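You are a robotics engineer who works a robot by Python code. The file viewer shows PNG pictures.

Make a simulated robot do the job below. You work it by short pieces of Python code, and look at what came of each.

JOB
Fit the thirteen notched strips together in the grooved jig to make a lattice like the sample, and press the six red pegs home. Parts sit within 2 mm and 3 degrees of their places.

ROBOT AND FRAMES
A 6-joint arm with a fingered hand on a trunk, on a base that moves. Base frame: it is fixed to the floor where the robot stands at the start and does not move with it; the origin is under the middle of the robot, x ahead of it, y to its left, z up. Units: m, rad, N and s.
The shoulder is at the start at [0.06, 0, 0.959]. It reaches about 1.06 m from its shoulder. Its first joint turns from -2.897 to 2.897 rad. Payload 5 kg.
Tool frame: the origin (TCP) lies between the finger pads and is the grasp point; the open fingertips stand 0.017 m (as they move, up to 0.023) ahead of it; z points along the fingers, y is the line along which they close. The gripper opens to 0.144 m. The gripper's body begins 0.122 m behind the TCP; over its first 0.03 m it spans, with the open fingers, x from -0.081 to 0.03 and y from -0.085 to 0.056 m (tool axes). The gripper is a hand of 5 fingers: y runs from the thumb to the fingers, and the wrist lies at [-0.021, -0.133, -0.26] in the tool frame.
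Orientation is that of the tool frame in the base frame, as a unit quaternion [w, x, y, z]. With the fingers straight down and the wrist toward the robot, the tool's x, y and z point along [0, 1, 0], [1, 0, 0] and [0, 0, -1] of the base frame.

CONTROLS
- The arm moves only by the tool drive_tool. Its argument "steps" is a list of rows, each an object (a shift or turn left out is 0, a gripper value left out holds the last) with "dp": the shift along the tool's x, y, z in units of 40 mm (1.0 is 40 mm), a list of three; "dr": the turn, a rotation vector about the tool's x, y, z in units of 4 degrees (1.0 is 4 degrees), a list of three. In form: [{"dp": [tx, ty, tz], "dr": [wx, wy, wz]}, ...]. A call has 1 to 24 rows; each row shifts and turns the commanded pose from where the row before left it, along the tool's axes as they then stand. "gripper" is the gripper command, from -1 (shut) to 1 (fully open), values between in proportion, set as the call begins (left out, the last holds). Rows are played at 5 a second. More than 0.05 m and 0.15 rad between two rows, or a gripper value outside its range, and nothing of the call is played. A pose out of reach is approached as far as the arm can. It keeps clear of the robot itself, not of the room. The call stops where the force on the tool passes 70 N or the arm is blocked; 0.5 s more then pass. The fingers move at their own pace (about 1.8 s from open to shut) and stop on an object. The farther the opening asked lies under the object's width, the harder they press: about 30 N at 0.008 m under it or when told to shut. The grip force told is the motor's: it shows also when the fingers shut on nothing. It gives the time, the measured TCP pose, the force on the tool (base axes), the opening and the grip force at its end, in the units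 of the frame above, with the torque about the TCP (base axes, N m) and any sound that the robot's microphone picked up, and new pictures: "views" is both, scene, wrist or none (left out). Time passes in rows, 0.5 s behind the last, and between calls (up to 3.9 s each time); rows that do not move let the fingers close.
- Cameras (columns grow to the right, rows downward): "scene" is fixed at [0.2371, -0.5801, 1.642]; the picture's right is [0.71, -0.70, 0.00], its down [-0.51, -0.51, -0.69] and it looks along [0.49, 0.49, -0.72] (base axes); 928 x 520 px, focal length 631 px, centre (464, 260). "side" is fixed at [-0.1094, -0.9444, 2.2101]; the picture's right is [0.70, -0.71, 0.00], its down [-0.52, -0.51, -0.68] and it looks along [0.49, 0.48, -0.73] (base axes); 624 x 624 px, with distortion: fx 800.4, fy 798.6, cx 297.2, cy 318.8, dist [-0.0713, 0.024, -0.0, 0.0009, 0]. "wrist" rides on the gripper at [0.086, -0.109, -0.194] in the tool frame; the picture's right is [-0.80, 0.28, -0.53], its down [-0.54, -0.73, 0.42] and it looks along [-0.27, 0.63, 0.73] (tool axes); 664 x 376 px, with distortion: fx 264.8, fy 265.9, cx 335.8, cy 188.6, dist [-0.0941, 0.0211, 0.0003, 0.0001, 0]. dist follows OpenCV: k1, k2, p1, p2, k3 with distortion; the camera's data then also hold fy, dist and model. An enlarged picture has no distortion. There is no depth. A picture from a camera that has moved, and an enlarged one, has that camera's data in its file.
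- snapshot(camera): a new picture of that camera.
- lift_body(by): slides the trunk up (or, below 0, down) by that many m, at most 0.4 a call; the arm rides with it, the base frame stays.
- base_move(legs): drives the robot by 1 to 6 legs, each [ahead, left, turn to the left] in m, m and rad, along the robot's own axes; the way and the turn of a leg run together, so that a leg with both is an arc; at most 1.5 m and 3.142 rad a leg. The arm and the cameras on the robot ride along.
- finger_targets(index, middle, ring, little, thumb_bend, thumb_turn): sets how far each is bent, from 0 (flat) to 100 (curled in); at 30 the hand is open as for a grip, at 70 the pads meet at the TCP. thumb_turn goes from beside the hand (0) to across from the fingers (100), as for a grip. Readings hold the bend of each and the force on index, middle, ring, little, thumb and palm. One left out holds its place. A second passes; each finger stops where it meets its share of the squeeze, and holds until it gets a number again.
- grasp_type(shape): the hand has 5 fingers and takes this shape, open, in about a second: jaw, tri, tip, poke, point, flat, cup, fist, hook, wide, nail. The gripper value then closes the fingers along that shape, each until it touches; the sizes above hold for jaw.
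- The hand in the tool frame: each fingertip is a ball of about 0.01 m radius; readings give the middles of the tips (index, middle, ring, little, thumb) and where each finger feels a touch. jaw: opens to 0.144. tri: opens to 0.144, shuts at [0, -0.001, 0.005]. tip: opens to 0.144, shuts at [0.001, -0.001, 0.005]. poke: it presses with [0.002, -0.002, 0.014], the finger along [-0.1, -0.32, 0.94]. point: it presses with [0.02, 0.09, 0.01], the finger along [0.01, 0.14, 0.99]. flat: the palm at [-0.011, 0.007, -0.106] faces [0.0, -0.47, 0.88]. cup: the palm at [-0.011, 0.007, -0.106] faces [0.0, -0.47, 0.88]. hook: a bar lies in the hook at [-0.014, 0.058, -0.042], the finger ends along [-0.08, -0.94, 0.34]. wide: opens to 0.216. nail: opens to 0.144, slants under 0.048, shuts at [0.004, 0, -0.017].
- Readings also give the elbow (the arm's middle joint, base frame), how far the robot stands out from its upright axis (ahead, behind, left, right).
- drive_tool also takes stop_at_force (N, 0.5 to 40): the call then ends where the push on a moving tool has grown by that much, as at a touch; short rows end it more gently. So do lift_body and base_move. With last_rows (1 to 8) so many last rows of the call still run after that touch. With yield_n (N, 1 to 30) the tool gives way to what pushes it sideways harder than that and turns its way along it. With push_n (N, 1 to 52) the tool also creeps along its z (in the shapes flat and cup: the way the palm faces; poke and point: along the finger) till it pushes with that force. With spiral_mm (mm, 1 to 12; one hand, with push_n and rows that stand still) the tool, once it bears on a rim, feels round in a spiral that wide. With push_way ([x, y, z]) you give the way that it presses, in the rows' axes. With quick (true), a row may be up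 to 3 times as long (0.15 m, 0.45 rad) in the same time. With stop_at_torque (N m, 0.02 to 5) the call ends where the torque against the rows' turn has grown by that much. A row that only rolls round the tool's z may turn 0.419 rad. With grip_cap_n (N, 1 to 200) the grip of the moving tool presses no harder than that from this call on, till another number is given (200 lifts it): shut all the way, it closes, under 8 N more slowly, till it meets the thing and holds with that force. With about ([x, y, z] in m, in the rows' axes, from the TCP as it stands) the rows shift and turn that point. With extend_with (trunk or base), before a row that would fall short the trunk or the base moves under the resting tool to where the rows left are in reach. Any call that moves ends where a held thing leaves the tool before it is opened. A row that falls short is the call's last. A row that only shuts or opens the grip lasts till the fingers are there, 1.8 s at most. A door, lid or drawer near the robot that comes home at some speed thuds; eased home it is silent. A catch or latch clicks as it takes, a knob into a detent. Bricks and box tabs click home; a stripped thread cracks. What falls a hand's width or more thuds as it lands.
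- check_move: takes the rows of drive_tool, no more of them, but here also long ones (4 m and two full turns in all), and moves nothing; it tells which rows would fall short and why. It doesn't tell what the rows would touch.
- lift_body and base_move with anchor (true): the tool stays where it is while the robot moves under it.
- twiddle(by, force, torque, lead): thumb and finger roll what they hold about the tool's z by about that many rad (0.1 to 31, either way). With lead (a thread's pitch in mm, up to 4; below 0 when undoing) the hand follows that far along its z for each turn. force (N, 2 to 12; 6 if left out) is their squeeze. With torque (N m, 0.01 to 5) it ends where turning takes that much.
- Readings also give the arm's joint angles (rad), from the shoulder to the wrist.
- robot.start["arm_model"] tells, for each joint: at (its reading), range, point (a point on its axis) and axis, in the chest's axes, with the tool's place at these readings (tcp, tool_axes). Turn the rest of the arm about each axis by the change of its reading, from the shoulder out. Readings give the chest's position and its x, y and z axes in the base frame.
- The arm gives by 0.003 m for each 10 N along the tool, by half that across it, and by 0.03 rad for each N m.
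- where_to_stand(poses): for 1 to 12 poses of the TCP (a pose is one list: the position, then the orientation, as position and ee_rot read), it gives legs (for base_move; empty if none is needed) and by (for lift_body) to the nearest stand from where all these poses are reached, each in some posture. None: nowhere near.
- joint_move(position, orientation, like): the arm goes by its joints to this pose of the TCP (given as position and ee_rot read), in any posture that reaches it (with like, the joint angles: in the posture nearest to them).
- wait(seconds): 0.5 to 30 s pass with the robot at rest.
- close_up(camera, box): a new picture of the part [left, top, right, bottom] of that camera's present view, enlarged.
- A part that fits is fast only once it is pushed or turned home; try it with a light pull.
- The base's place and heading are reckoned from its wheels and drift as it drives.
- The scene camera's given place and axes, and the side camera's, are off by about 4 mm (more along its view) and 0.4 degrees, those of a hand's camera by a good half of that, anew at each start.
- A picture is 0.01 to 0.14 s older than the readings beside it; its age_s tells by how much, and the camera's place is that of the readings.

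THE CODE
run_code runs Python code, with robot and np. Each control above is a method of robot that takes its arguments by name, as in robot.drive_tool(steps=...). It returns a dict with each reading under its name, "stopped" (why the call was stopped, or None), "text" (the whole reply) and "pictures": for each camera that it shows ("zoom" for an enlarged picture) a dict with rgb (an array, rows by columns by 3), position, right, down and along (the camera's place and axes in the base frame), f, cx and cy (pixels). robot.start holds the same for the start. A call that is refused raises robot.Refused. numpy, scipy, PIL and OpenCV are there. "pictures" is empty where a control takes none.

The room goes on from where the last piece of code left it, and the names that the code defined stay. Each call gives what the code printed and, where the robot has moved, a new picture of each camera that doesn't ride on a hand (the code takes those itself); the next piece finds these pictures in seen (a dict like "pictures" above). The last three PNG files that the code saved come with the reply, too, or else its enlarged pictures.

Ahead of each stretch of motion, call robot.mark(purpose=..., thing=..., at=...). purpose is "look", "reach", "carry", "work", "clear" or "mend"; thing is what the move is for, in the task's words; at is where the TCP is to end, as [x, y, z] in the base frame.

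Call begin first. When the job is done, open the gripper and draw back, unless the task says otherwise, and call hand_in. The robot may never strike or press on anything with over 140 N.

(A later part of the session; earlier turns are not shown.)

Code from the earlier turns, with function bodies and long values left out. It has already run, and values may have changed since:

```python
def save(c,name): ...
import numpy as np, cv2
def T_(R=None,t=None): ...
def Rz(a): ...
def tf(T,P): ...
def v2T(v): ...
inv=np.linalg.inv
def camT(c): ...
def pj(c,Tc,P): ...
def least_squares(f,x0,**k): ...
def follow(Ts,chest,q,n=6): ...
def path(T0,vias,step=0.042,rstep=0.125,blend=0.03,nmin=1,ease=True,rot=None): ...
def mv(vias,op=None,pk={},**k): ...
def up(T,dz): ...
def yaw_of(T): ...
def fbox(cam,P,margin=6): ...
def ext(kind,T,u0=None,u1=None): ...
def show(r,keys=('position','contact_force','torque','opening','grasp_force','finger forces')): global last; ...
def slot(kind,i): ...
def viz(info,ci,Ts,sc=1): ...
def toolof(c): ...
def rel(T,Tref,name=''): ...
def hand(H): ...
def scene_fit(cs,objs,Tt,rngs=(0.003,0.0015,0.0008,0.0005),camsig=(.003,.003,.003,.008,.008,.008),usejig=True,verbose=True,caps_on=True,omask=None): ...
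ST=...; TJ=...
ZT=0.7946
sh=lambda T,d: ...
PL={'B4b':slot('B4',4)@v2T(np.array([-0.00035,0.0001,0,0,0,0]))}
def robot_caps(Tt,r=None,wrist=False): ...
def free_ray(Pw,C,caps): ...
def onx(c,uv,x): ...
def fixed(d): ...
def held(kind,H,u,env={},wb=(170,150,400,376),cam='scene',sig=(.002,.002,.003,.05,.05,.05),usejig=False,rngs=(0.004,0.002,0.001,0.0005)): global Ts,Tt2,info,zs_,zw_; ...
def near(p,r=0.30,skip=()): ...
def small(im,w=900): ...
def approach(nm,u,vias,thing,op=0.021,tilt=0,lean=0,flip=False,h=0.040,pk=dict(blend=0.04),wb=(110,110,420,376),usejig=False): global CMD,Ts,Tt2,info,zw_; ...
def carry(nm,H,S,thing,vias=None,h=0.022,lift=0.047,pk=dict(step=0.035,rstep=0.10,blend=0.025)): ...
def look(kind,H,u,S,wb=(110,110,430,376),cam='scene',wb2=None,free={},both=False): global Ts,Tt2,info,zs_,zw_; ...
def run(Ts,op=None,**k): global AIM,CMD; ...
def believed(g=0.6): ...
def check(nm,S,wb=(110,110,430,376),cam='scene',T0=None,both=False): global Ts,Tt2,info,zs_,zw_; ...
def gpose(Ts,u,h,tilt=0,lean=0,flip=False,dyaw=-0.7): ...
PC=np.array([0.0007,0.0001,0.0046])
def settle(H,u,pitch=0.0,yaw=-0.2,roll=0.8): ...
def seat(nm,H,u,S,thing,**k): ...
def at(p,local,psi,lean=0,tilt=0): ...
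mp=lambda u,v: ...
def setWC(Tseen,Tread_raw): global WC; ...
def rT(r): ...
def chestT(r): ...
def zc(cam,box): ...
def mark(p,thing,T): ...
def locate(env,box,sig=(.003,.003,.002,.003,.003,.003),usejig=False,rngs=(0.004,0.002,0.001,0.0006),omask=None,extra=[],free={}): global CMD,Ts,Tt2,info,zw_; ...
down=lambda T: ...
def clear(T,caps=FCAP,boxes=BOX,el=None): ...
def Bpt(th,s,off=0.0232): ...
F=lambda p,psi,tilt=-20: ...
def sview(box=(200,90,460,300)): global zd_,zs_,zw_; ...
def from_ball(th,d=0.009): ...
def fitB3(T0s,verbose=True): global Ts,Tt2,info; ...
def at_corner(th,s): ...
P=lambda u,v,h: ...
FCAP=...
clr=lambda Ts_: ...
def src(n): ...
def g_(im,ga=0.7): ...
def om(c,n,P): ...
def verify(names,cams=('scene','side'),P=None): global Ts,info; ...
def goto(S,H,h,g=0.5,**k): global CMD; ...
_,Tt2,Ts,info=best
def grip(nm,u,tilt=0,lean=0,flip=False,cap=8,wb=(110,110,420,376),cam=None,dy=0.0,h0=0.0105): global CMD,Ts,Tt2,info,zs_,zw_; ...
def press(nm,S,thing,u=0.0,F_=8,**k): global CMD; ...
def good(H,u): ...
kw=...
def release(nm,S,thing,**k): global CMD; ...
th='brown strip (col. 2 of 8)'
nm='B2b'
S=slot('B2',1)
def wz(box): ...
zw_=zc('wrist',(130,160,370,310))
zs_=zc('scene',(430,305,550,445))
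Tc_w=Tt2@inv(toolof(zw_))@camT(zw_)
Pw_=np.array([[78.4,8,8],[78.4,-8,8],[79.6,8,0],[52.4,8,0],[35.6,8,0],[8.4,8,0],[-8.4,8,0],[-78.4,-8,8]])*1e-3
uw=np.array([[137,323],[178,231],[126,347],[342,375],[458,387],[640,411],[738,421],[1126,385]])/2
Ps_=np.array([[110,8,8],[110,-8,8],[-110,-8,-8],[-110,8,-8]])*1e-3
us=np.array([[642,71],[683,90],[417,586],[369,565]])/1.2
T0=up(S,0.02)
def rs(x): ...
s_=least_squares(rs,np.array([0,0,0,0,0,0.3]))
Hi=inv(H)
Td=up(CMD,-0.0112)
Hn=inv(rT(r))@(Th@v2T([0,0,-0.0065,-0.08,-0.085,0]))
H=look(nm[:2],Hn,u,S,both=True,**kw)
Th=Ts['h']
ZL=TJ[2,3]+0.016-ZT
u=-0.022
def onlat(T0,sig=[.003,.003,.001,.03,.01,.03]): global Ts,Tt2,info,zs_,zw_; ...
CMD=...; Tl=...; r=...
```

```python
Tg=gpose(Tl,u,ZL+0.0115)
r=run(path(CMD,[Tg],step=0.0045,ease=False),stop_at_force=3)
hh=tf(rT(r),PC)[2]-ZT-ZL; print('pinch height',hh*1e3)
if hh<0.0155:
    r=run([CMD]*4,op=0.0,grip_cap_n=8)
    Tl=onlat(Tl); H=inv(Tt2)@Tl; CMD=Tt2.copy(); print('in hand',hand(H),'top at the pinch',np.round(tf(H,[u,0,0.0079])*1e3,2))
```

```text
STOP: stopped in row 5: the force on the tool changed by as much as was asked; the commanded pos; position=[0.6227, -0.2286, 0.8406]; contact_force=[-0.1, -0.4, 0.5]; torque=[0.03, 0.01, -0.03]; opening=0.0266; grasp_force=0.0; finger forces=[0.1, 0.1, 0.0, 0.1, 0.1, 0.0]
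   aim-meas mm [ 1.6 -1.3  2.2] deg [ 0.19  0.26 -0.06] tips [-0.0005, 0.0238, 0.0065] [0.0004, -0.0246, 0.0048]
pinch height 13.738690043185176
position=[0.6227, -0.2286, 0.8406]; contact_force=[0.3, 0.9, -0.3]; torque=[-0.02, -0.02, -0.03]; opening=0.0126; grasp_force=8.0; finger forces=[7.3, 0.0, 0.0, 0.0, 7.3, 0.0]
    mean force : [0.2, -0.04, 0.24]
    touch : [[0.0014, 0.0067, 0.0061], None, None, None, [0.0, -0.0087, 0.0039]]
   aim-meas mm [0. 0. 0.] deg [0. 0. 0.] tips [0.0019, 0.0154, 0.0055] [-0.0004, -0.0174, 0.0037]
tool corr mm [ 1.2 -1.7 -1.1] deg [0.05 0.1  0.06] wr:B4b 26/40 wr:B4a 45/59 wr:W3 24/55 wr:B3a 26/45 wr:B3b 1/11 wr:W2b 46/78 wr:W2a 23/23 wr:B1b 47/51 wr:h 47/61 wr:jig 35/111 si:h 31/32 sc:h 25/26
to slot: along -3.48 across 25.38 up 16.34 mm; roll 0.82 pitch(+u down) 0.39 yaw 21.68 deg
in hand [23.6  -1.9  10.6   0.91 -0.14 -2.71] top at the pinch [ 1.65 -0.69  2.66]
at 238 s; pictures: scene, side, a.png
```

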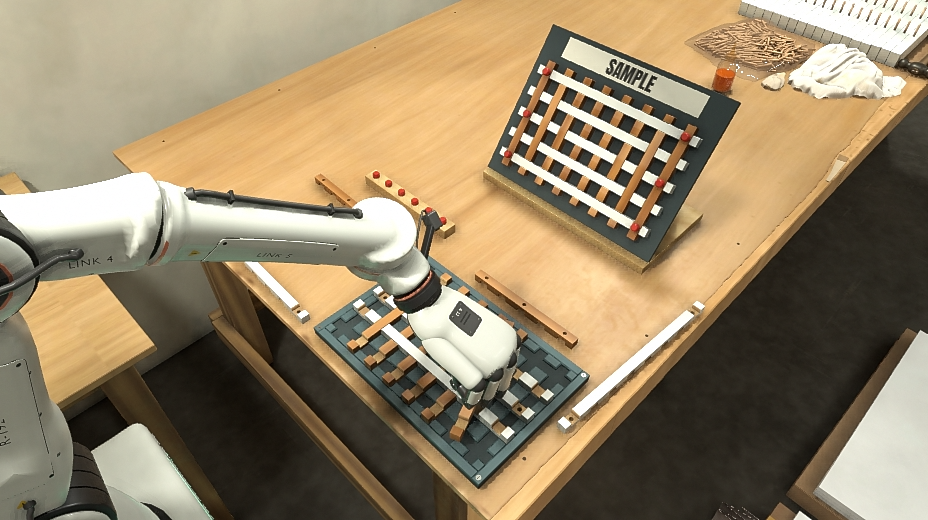

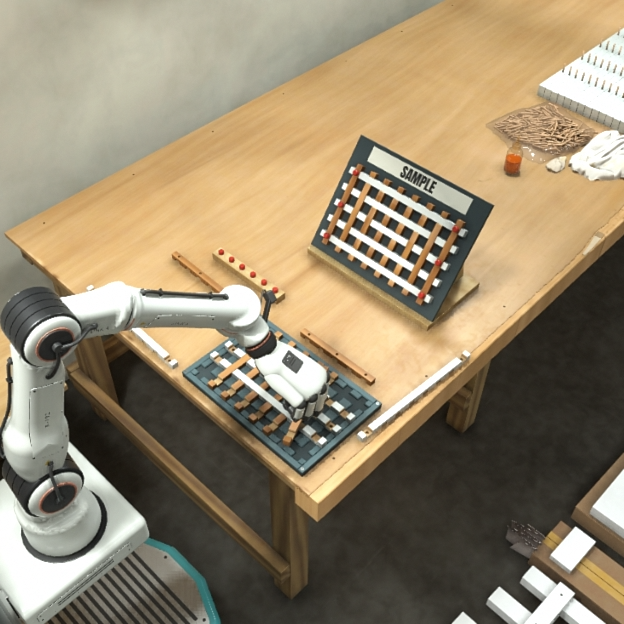

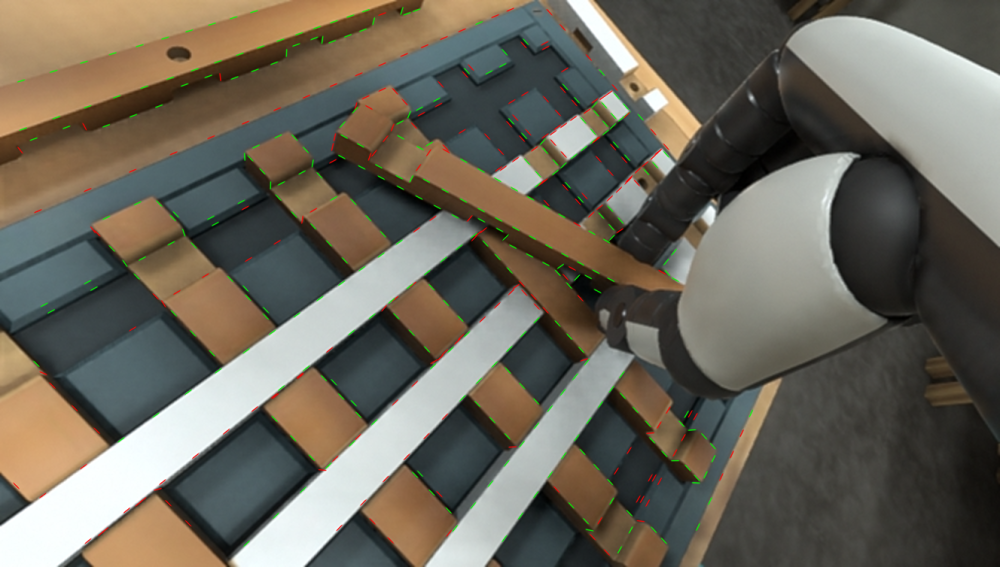

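```python
H=settle(H,u,pitch=-1.3,yaw=-1.5,roll=0.5); Tp=S@inv(H)
mark('carry',th,up(Tp,0.005))
r=mv([up(CMD,0.013),up(Tp,0.029),up(Tp,0.024)],pk=dict(step=0.012,rstep=0.07,blend=0.005))
H=look(nm[:2],H,u,S,both=True,**kw)
```

```text
position=[0.6256, -0.2451, 0.847]; contact_force=[0.4, -0.3, -1.3]; torque=[0.02, 0.04, 0.0]; opening=0.0104; grasp_force=8.3; finger forces=[7.5, 0.0, 0.0, 0.1, 7.4, 0.1]
    touch : [[0.0004, 0.0075, 0.0057], None, None, None, [0.0005, -0.0078, 0.0036]]
   aim-meas mm [-1.  -1.4 -1.8] deg [-0.04  0.27  0.38] tips [0.0019, 0.0154, 0.0055] [-0.0006, -0.0166, 0.0034]
tool corr mm [ 0.8 -1.7  1.2] deg [-0.    0.16  0.22] wr:B4b 12/15 wr:B4a 29/52 wr:W3 26/48 wr:B3a 38/69 wr:W2b 34/57 wr:W2a 18/19 wr:B1b 45/48 wr:h 49/63 wr:jig 23/89 si:h 50/51 sc:h 44/45
in hand [24.2  -1.2  11.3  -0.02 -0.93 -1.69] top at the pinch [ 2.36 -0.53  3.  ]
to slot: along 1.48 across -0.47 up 22.98 mm; roll -0.28 pitch(+u down) -0.33 yaw 0.34 deg
at 240 s; pictures: scene, side, a.png, b.png
```

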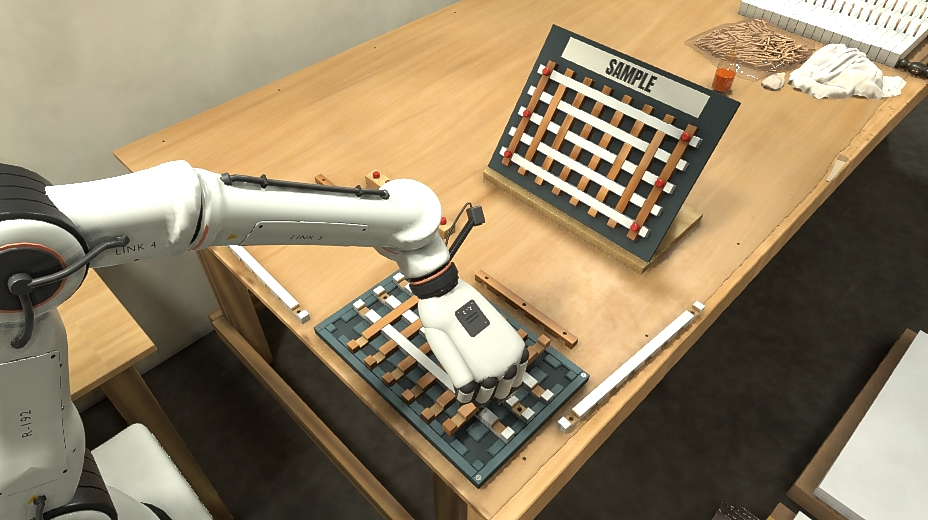

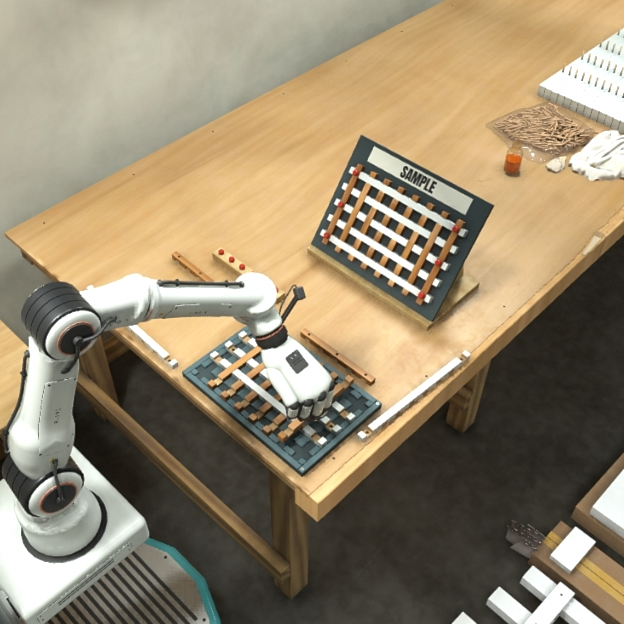

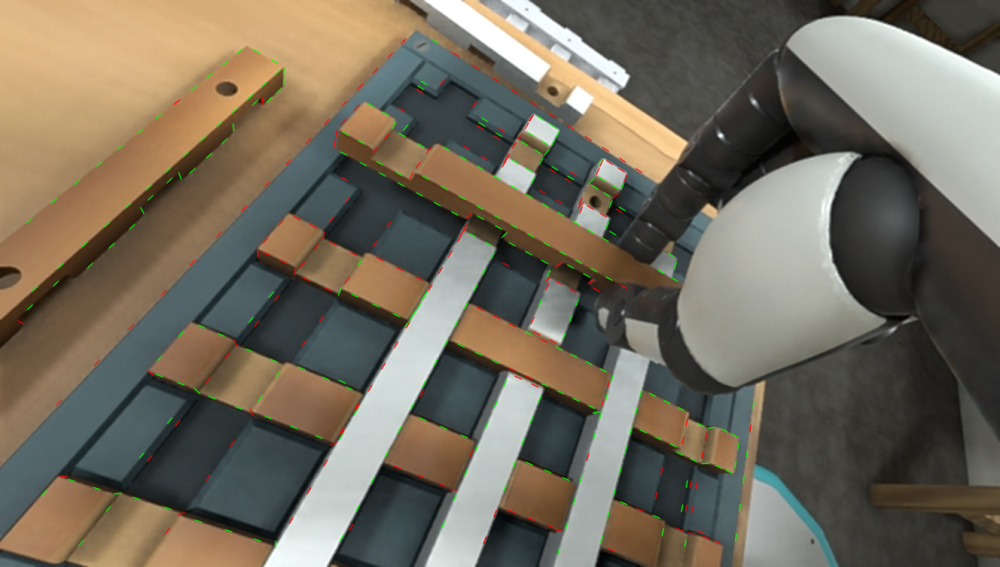

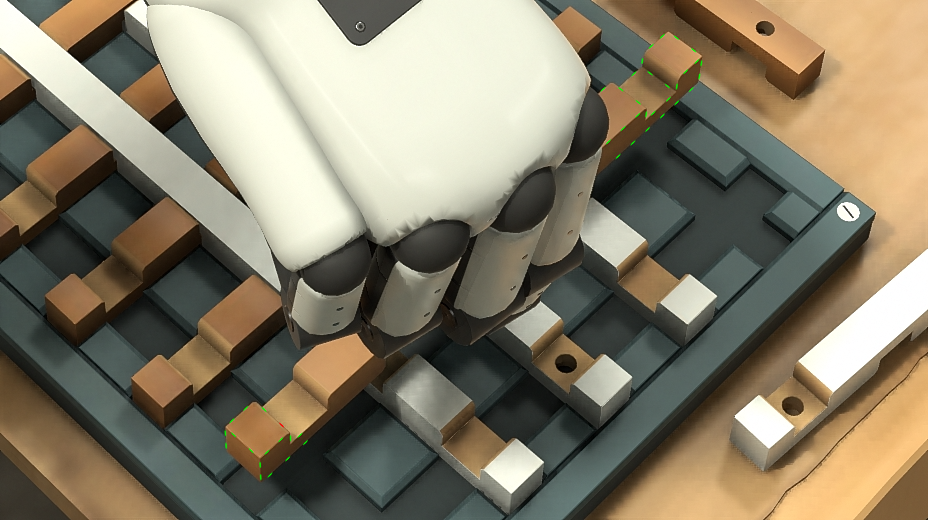

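```python
OPR=0.024
H,ok=seat(nm,H,u,S,th,**kw); print(ok)
```

```text
seen-aim mm [0.8 0.4 0.8] deg [ 0.24 -0.03 -0.15]
position=[0.623, -0.2444, 0.8349]; contact_force=[0.2, 0.3, 0.2]; torque=[-0.01, 0.02, 0.0]; opening=0.0106; grasp_force=8.6; finger forces=[7.4, 0.1, 0.1, 0.0, 7.4, 0.1]
    touch : [[0.0014, 0.008, 0.0055], None, None, None, [0.0015, -0.0078, 0.004]]
   aim-meas mm [ 1.  -0.9 -0.7] deg [0.14 0.36 0.11] tips [0.0019, 0.0154, 0.0055] [0.0016, -0.0175, 0.0041]
tool corr mm [ 1.2 -1.2  0.2] deg [-0.01  0.22  0.06] wr:B4b 10/13 wr:B4a 30/53 wr:W3 29/48 wr:B3a 38/65 wr:W2b 32/56 wr:W2a 16/16 wr:B1b 40/45 wr:h 51/60 wr:jig 31/91 si:h 48/50 sc:h 34/45
in hand [23.9  -0.9  11.4  -0.25 -1.02 -1.4 ] top at the pinch [ 2.02 -0.43  3.16]
to slot: along -0.14 across -0.06 up 10.17 mm; roll -0.21 pitch(+u down) 0.22 yaw -0.36 deg
   seen-aim mm [ 0.2 -0.2  0.1] deg [ 0.01 -0.13  0.06]
position=[0.6241, -0.2438, 0.8308]; contact_force=[-0.2, -1.0, 0.9]; torque=[-0.01, -0.04, 0.02]; opening=0.0106; grasp_force=8.4; finger forces=[9.1, 0.1, 0.1, 0.1, 7.6, 0.0]
    touch : [[0.0014, 0.0089, 0.008], None, None, None, [0.0018, -0.0083, 0.0034]]
   aim-meas mm [ 0.2 -0.4  1.5] deg [0.02 0.1  0.16] tips [0.0019, 0.0154, 0.0055] [0.0016, -0.0175, 0.0041]
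tool corr mm [ 0.2 -1.8  0.1] deg [0.02 0.06 0.25] wr:B4b 11/13 wr:B4a 29/52 wr:W3 29/48 wr:B3a 39/65 wr:W2b 36/60 wr:W2a 15/15 wr:B1b 39/44 wr:h 40/48 wr:jig 33/97 si:h 37/39 sc:h 33/36
in hand [23.9  -0.8  11.5  -0.32 -0.75 -1.24] top at the pinch [ 2.06 -0.38  3.33]
to slot: along -0.07 across 0.04 up 5.12 mm; roll 0.06 pitch(+u down) -0.32 yaw -0.05 deg
position=[0.6243, -0.2451, 0.8306]; contact_force=[0.8, -1.4, 2.4]; torque=[-0.07, -0.02, 0.03]; opening=0.0229; grasp_force=0.0; finger forces=[2.6, 0.0, 0.1, 0.0, 0.0, 0.0]
    mean force : [0.39, 0.15, 1.64]
    touch : [[0.0039, 0.0264, 0.0178], None, None, None, None]
   aim-meas mm [-0.2 -1.7  0.2] deg [0.27 0.04 0.17] tips [-0.0008, 0.0237, 0.0056] [-0.0002, -0.024, 0.0049]
tool corr mm [ 0.9 -1.5  0.1] deg [-0.03  0.21  0.16] wr:B4b 11/13 wr:B4a 31/50 wr:W3 28/52 wr:B3a 38/65 wr:W2b 38/62 wr:W2a 15/16 wr:B1b 40/44 wr:h 28/43 wr:jig 28/90 si:h 37/39 sc:h 30/32
B2b to slot: along -0.08 across 0.05 up -0.24 mm; roll -0.55 pitch(+u down) -0.04 yaw -0.10 deg
True
at 244 s; pictures: scene, side, a.png
```

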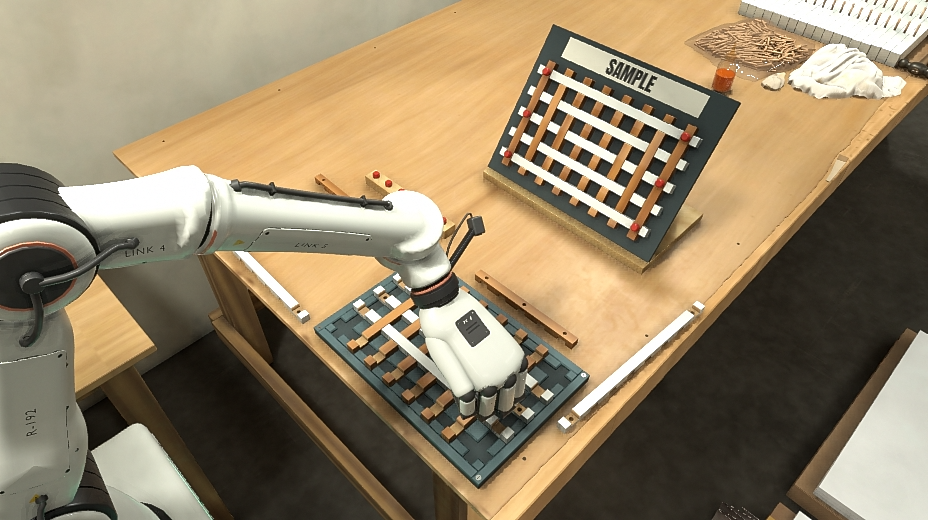

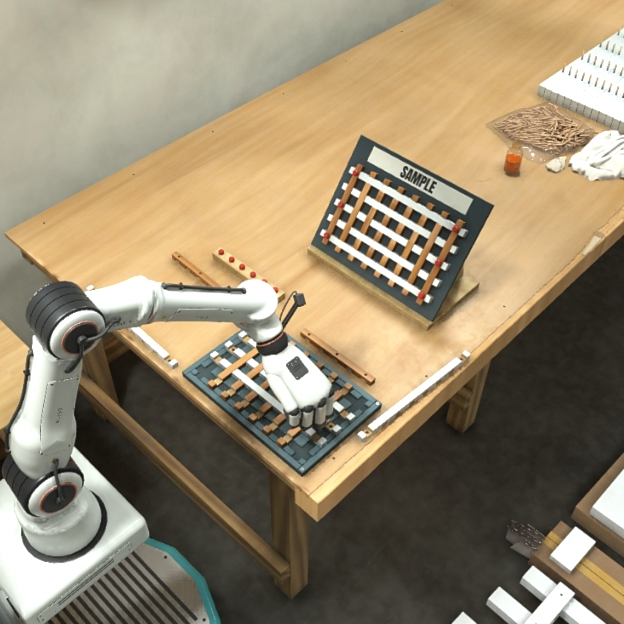

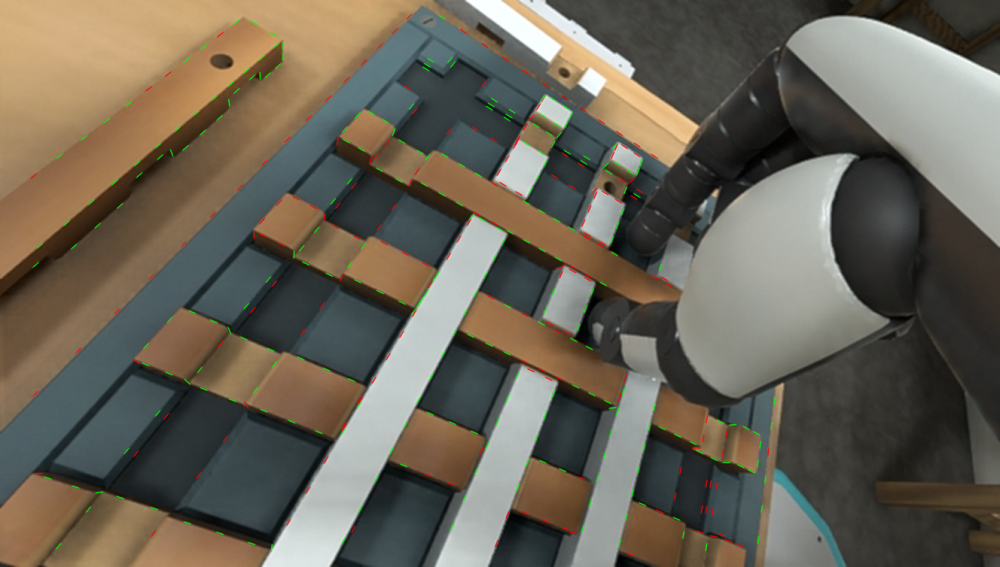

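```python
th='white strip (row 5 of 5)'; u=0.0; nm='W1b'; S=slot('W1',4); print(yaw_of(ST[nm]))
ch=chestT(last); q0=np.array(last['joint angles'])
V=[gpose(ST[nm],u,0.04),at([0.79,-0.25,ZT+0.07],PC,-45),at(S[:3,3]+[0,0,0.03],PC,0)]
for (q_,e_),Tv in zip(follow(V,ch,q0,n=12),V): print(np.round(q_,2),np.round(e_,4),clear(Tv,FCAP)[0])
Tg=gpose(ST[nm],u,0.04); va=up(Tg,0.025); va[:3,3]+=[-0.03,0.015,0]
approach(nm,u,[up(CMD,0.04),va],th,op=None,wb=(90,110,430,340))
p=tf(inv(ST[nm])@Tt2,PC)
if abs(p[1])<0.005 and abs(p[0]-u)<0.005:
    H=grip(nm,u,cam='scene',wb=(90,110,430,340))
```

```text
-3.585910956538788
[ 0.23  1.06  0.    0.6  -1.16  1.69  0.99] 0.0 (148, 'cam', 'lattice')
[ 0.19  0.43  0.    1.57 -0.77  0.78  0.76] 0.0 (197, 'index3', 'lattice')
[ 0.2   0.25  0.    1.87  0.2   0.46 -0.57] 0.0 (235, 'index3', 'lattice')
position=[0.8506, -0.3561, 0.8394]; contact_force=[0.4, 0.3, 0.4]; torque=[-0.02, -0.01, -0.01]; opening=0.0209; grasp_force=0.1; finger forces=[0.0, 0.0, 0.0, 0.0, 0.1, 0.0]
   aim-meas mm [-0.6  0.6  0.2] deg [0.   0.11 0.38] tips [0.0, 0.0222, 0.0055] [-0.0002, -0.024, 0.0049]
tool corr mm [ 1.2 -2.1  1.9] deg [ 0.31  0.14 -0.03] wr:W1b 97/118
pinch in strip frame [ 0.4  1.5 32.5]
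STOP: stopped in row 7: the force on the tool changed by as much as was asked; the commanded pos; position=[0.8491, -0.36, 0.8137]; contact_force=[-1.0, 0.1, 1.2]; torque=[-0.01, -0.01, -0.04]; opening=0.0212; grasp_force=0.0; finger forces=[0.1, 0.0, 0.0, 0.0, 0.1, 0.0]
   aim-meas mm [ 0.6 -3.4  4. ] deg [ 0.24  0.34 -0.42] tips [0.0, 0.0222, 0.0055] [-0.0004, -0.0231, 0.0045]
pinch height 14.5
position=[0.8496, -0.3581, 0.8132]; contact_force=[-0.5, 0.5, 4.3]; torque=[0.1, -0.04, -0.02]; opening=0.0149; grasp_force=8.3; finger forces=[6.6, 0.0, 0.0, 0.1, 10.8, 0.0]
    mean force : [-0.38, 0.32, 3.65]
    touch : [[0.0007, 0.0072, 0.0053], None, None, None, [0.0023, -0.0153, 0.0079]]
   aim-meas mm [-0.4  1.9 -0.5] deg [ 0.   -0.    0.23] tips [0.0009, 0.0135, 0.0054] [0.0003, -0.0184, 0.0041]
tool corr mm [ 2.  -1.8 -1.4] deg [0.16 0.03 0.04] wr:h 101/118 sc:h 82/87
moved along 0.66 across 1.39 up -0.02 mm; roll -0.85 pitch(+u down) -0.05 yaw 0.70 deg
in hand [ 1.5  -1.8   9.9  -0.83  0.22 -1.65] top at the pinch [ 1.5  -1.91  2.04]
at 251 s; pictures: scene, side, a.png
```

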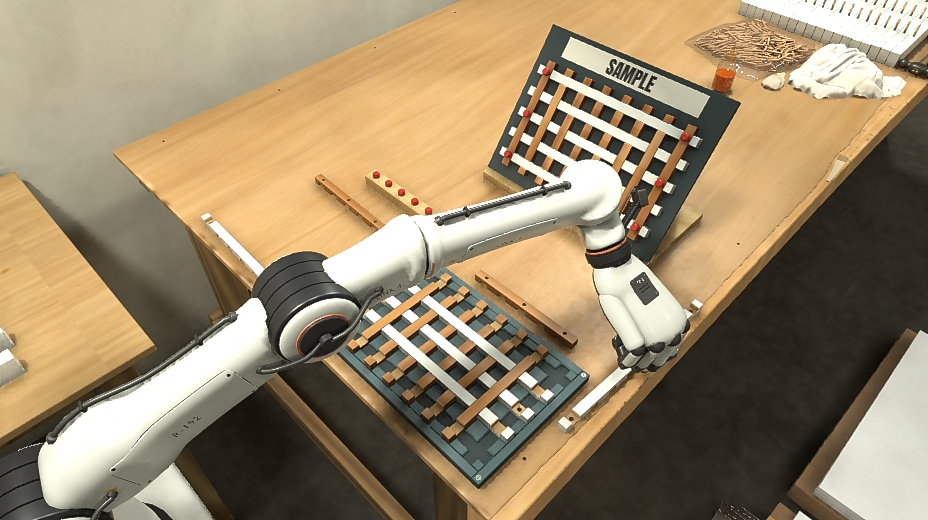

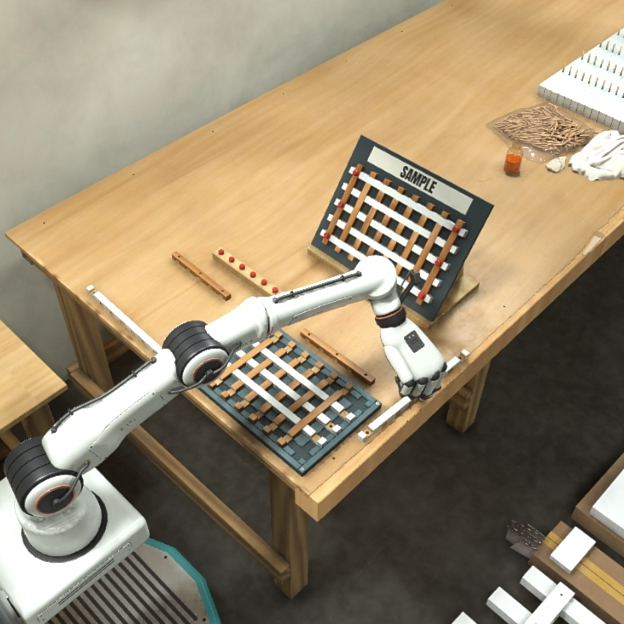

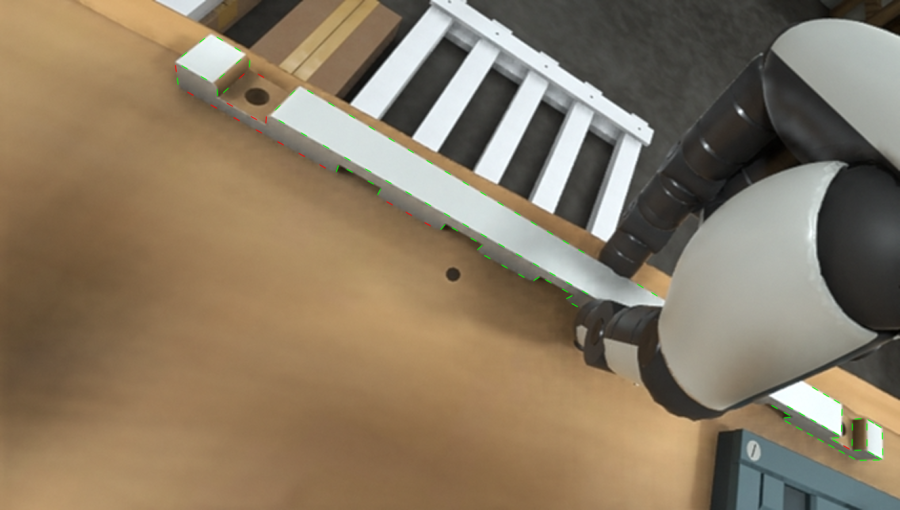

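```python
H=settle(H,u,pitch=0.0,yaw=-1.0,roll=0.0); H[1,3]+=0.001
r=carry(nm,H,S,th,lift=0.058,h=0.025,pk=dict(step=0.03,rstep=0.085,blend=0.02))
kww=dict(cam=['side','scene'],wb=(85,110,360,340),wb2=(330,240,460,376))
H=look(nm[:2],H,u,S,both=True,**kww)
```

```text
position=[0.7365, -0.1345, 0.8459]; contact_force=[0.8, 0.1, 0.0]; torque=[-0.04, 0.03, 0.0]; opening=0.0146; grasp_force=8.1; finger forces=[6.3, 0.0, 0.1, 0.0, 6.4, 0.0]
    touch : [[0.0011, 0.0055, 0.0045], None, None, None, [0.0002, -0.01, 0.0038]]
   aim-meas mm [ 0.3  0.4 -3.3] deg [ 0.    0.16 -0.02] tips [0.0009, 0.0135, 0.0054] [-0.0001, -0.0195, 0.004]
tool corr mm [ 1.1 -0.5 -0.4] deg [-0.16 -0.14  0.25] wr:B4b 22/33 wr:B4a 16/23 wr:W3 44/62 wr:B3a 8/15 wr:B3b 9/30 wr:W2b 131/144 wr:W2a 0/3 wr:B2a 27/35 wr:B2b 20/26 wr:B1b 29/42 wr:h 121/133 wr:jig 37/70 si:h 76/82 sc:h 78/83
in hand [ 1.5  -1.9   9.8  -1.23  0.35 -1.62] top at the pinch [ 1.44 -2.09  1.89]
to slot: along -0.12 across -0.11 up 22.36 mm; roll -1.42 pitch(+u down) -0.08 yaw 0.44 deg
at 257 s; pictures: scene, side, a.png, b.png
```

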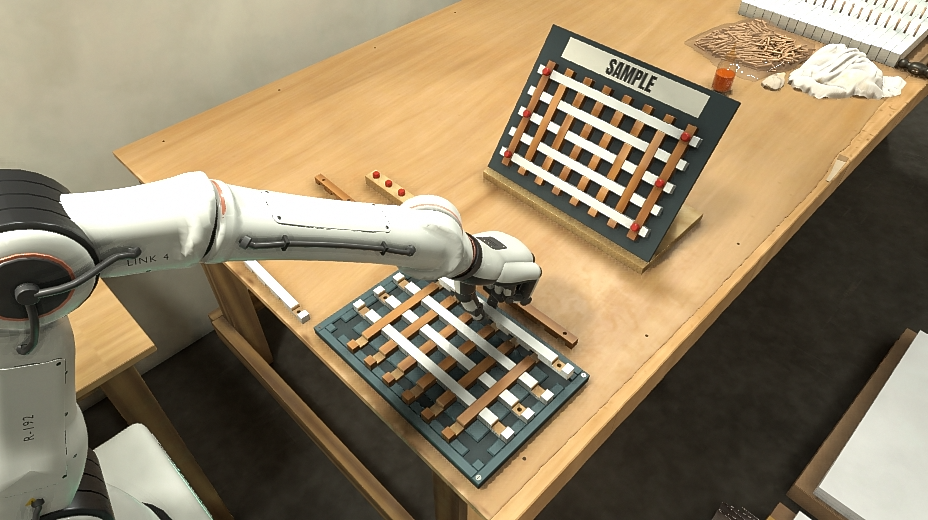

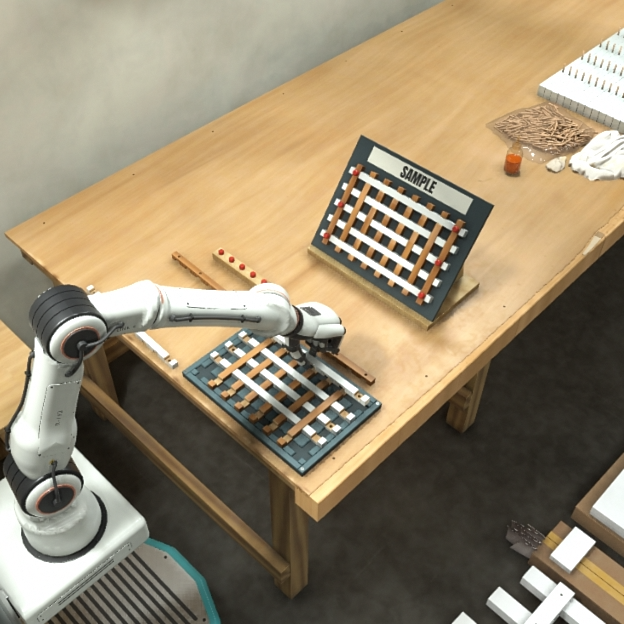

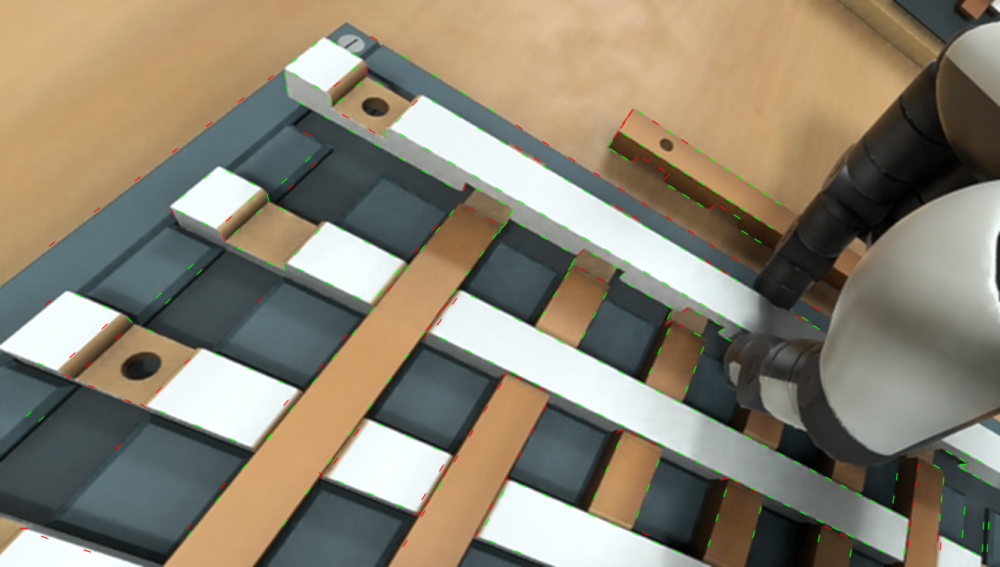

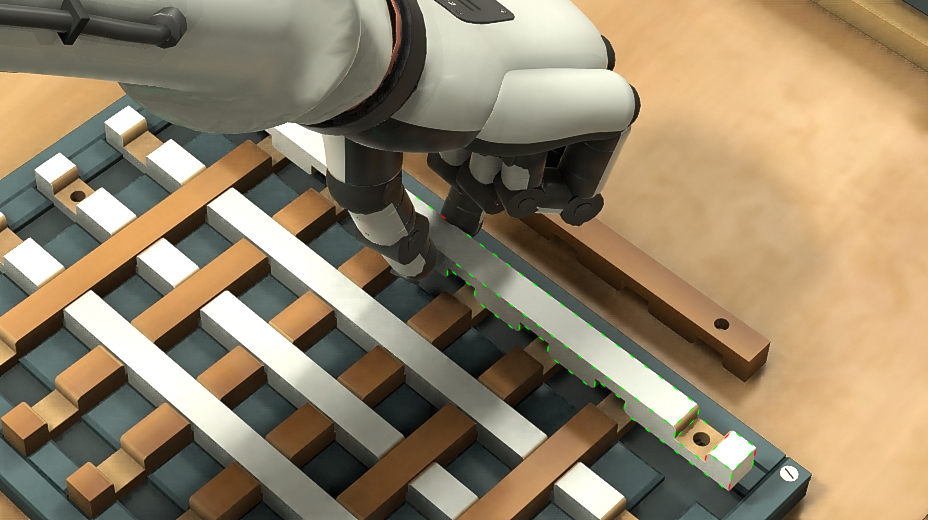

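```python
OPR=0.025
H,ok=seat(nm,H,u,S,th,**kww); print(ok)
```

```text
seen-aim mm [-0.1  1.1  2.8] deg [-0.19 -0.25  0.18]
position=[0.7356, -0.1341, 0.8311]; contact_force=[0.8, -0.1, -0.8]; torque=[-0.01, 0.01, -0.02]; opening=0.0146; grasp_force=7.9; finger forces=[6.5, 0.1, 0.1, 0.0, 6.4, 0.0]
    touch : [[0.0009, 0.0058, 0.0058], None, None, None, [0.0003, -0.0108, 0.0035]]
   aim-meas mm [ 0.   2.4 -3.5] deg [0.1  0.14 0.11] tips [0.0009, 0.0135, 0.0054] [-0.0001, -0.0195, 0.004]
tool corr mm [ 0.4 -0.5 -0.1] deg [-0.14 -0.09  0.06] wr:B4b 26/30 wr:B4a 16/22 wr:W3 37/54 wr:B3a 12/17 wr:B3b 6/32 wr:W2b 116/128 wr:B2a 25/37 wr:B2b 20/28 wr:B1b 26/42 wr:h 72/113 wr:jig 35/66 si:h 72/78 sc:h 36/79
in hand [ 1.8  -1.8   9.9  -1.72 -0.05 -1.69] top at the pinch [ 1.79 -2.01  1.96]
to slot: along 0.47 across -0.26 up 7.29 mm; roll -0.76 pitch(+u down) 0.69 yaw 0.09 deg
   seen-aim mm [0.2 0.1 3.1] deg [-0.29 -0.29  0.01]
STOP: stopped in row 4: the force on the tool changed by as much as was asked; the commanded pos; position=[0.7365, -0.1352, 0.8291]; contact_force=[0.1, 1.6, -0.7]; torque=[0.04, 0.0, 0.0]; opening=0.0147; grasp_force=8.5; finger forces=[7.7, 0.1, 0.1, 0.0, 6.3, 0.0]
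    touch : [[0.0018, 0.0072, 0.0077], None, None, None, [0.0004, -0.0102, 0.005]]
   aim-meas mm [0.7 1.5 1. ] deg [-0.07 -0.12  0.19] tips [0.0009, 0.0135, 0.0054] [-0.0001, -0.0195, 0.004]
tool corr mm [0.8 0.3 0.2] deg [-0.26 -0.11  0.15] wr:B4b 27/34 wr:B4a 17/25 wr:W3 41/60 wr:B3a 12/15 wr:B3b 11/32 wr:W2b 112/126 wr:W2a 0/0 wr:B2a 27/35 wr:B2b 22/26 wr:B1b 32/41 wr:h 92/106 wr:jig 29/68 si:h 57/61 sc:h 55/60
in hand [ 1.6  -2.    9.7  -1.68  0.54 -1.59] top at the pinch [ 1.51 -2.21  1.84]
to slot: along -0.70 across 0.32 up 5.72 mm; roll -0.05 pitch(+u down) -0.58 yaw -0.07 deg
position=[0.7362, -0.1355, 0.8294]; contact_force=[-1.9, -1.4, 1.8]; torque=[0.04, 0.01, -0.02]; opening=0.0245; grasp_force=0.0; finger forces=[1.4, 0.1, 0.1, 0.0, 0.0, 0.0]
    mean force : [-0.15, -0.05, 0.58]
    touch : [[0.0046, 0.0222, 0.0173], None, None, None, None]
   aim-meas mm [ 0.5  1.7 -0.3] deg [-0.22 -0.04  0.14] tips [0.0007, 0.0207, 0.0053] [-0.0006, -0.0227, 0.0045]
tool corr mm [0.8 0.3 0.1] deg [-0.18 -0.12  0.14] wr:B4b 19/24 wr:B4a 7/11 wr:W3 25/44 wr:B3a 1/4 wr:B3b 14/34 wr:W2b 66/76 wr:W2a 0/2 wr:B2a 30/37 wr:B2b 5/12 wr:B1b 30/42 wr:h 56/59 wr:jig 14/47 si:h 53/55 sc:h 53/55
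W1b to slot: along -0.67 across 0.62 up 0.72 mm; roll -0.53 pitch(+u down) 0.04 yaw -0.06 deg
True
at 262 s; pictures: scene, side, a.png
```

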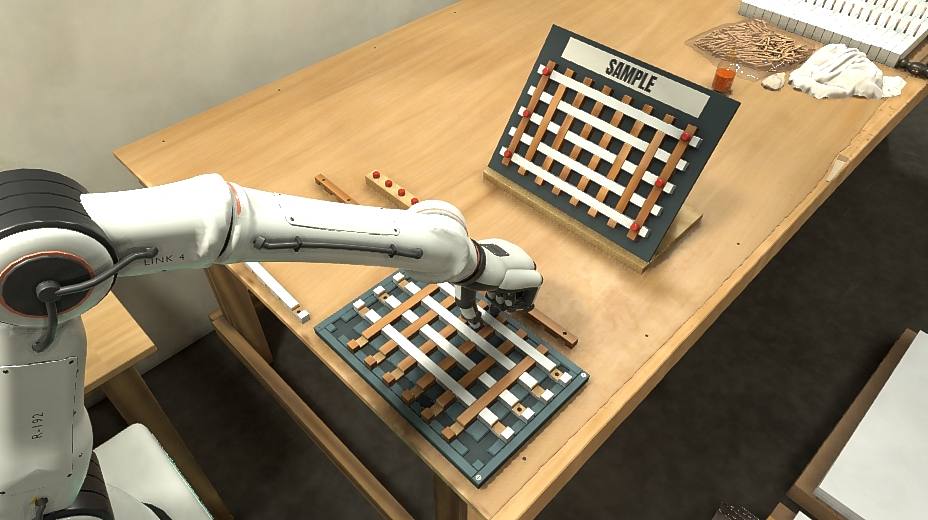

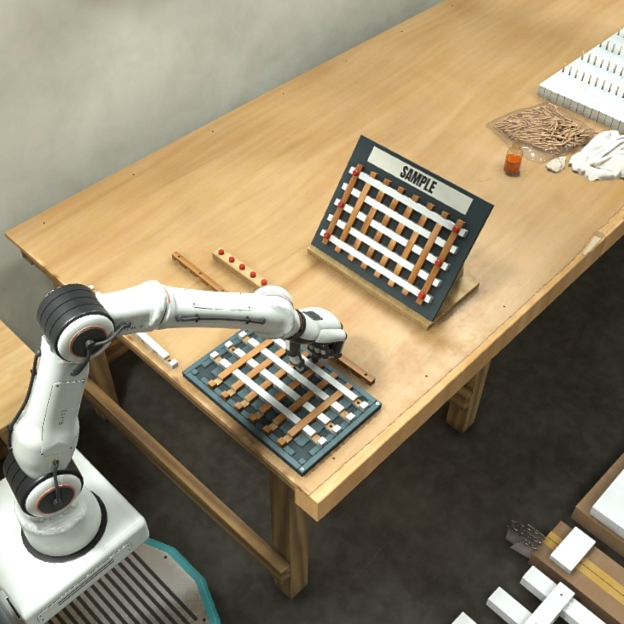

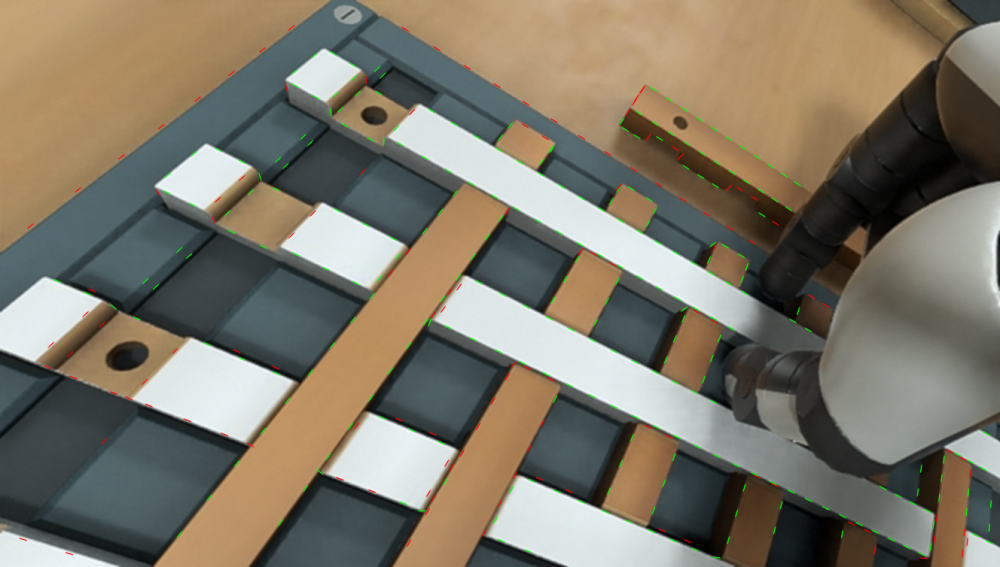

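```python
th='white strip (row 1 of 5)'; u=0.0; nm='W1a'; S=slot('W1',0)
Tg=gpose(ST[nm],u,0.04); va=up(Tg,0.028); va[:3,3]+=[0.015,-0.03,0]
approach(nm,u,[up(CMD,0.04),va],th,op=None,wb=(90,110,430,340))
Tv,inf,cs_=verify(['W1b','W2b','W3','W2a','B2a','B2b'])
for n in ('W1b','W2b','W3','W2a','B2a','B2b'):
    k_,i_={'W1b':('W1',4),'W2b':('W2',3),'W3':('W3',2),'W2a':('W2',1),'B2a':('B2',6),'B2b':('B2',1)}[n]; rel(Tv[n],slot(k_,i_),n+' vs slot')
```

```text
position=[0.5281, 0.2629, 0.8399]; contact_force=[1.2, -0.3, 0.2]; torque=[0.02, -0.02, -0.05]; opening=0.0255; grasp_force=0.0; finger forces=[0.1, 0.1, 0.0, 0.1, 0.0, 0.0]
   aim-meas mm [-0.1  2.9  0.7] deg [-0.32  0.49  0.03] tips [0.0006, 0.0214, 0.0062] [0.0002, -0.0242, 0.0046]
tool corr mm [-0.6  0.4  0. ] deg [ 0.04 -0.01  0.11] wr:W1a 85/118 wr:B1a 25/30
pinch in strip frame [ 0.1  1.4 32.8]
tool corr mm [0. 0. 0.] deg [0. 0. 0.] sc:W1b 104/108 sc:W2b 103/109 sc:W3 102/109 sc:W2a 100/108 sc:B2a 47/67 sc:B2b 52/67 si:W1b 103/108 si:W2b 103/109 si:W3 102/109 si:W2a 101/109 si:B2a 50/68 si:B2b 53/68
W1b along 0.18 across -0.16 up 0.60 mm; roll -0.84 pitch(+u down) -0.02 yaw 0.04 deg
W2b along 0.20 across -0.16 up 0.36 mm; roll -0.93 pitch(+u down) -0.03 yaw 0.08 deg
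W3 along -0.39 across -0.26 up 0.09 mm; roll -1.07 pitch(+u down) -0.07 yaw 0.16 deg
W2a along -0.18 across -0.23 up 0.38 mm; roll -0.95 pitch(+u down) -0.03 yaw 0.06 deg
B2a along 0.18 across -0.30 up 0.60 mm; roll 0.42 pitch(+u down) 0.01 yaw -0.05 deg
B2b along -0.04 across -0.11 up 0.02 mm; roll -0.28 pitch(+u down) -0.08 yaw -0.06 deg
W1b vs slot along -0.49 across 0.45 up 0.60 mm; roll -0.84 pitch(+u down) -0.02 yaw -0.03 deg
W2b vs slot along -0.13 across -0.12 up 0.36 mm; roll -0.93 pitch(+u down) -0.03 yaw 0.02 deg
W3 vs slot along -0.07 across -0.23 up 0.09 mm; roll -1.07 pitch(+u down) -0.06 yaw 0.04 deg
W2a vs slot along -0.02 across -0.06 up 0.38 mm; roll -0.95 pitch(+u down) -0.03 yaw 0.02 deg
B2a vs slot along -0.17 across -0.44 up 0.60 mm; roll 0.42 pitch(+u down) 0.01 yaw -0.04 deg
B2b vs slot along -0.12 across -0.05 up 0.02 mm; roll -0.28 pitch(+u down) -0.08 yaw -0.16 deg
at 266 s; pictures: scene, side, a.png, b.png
```

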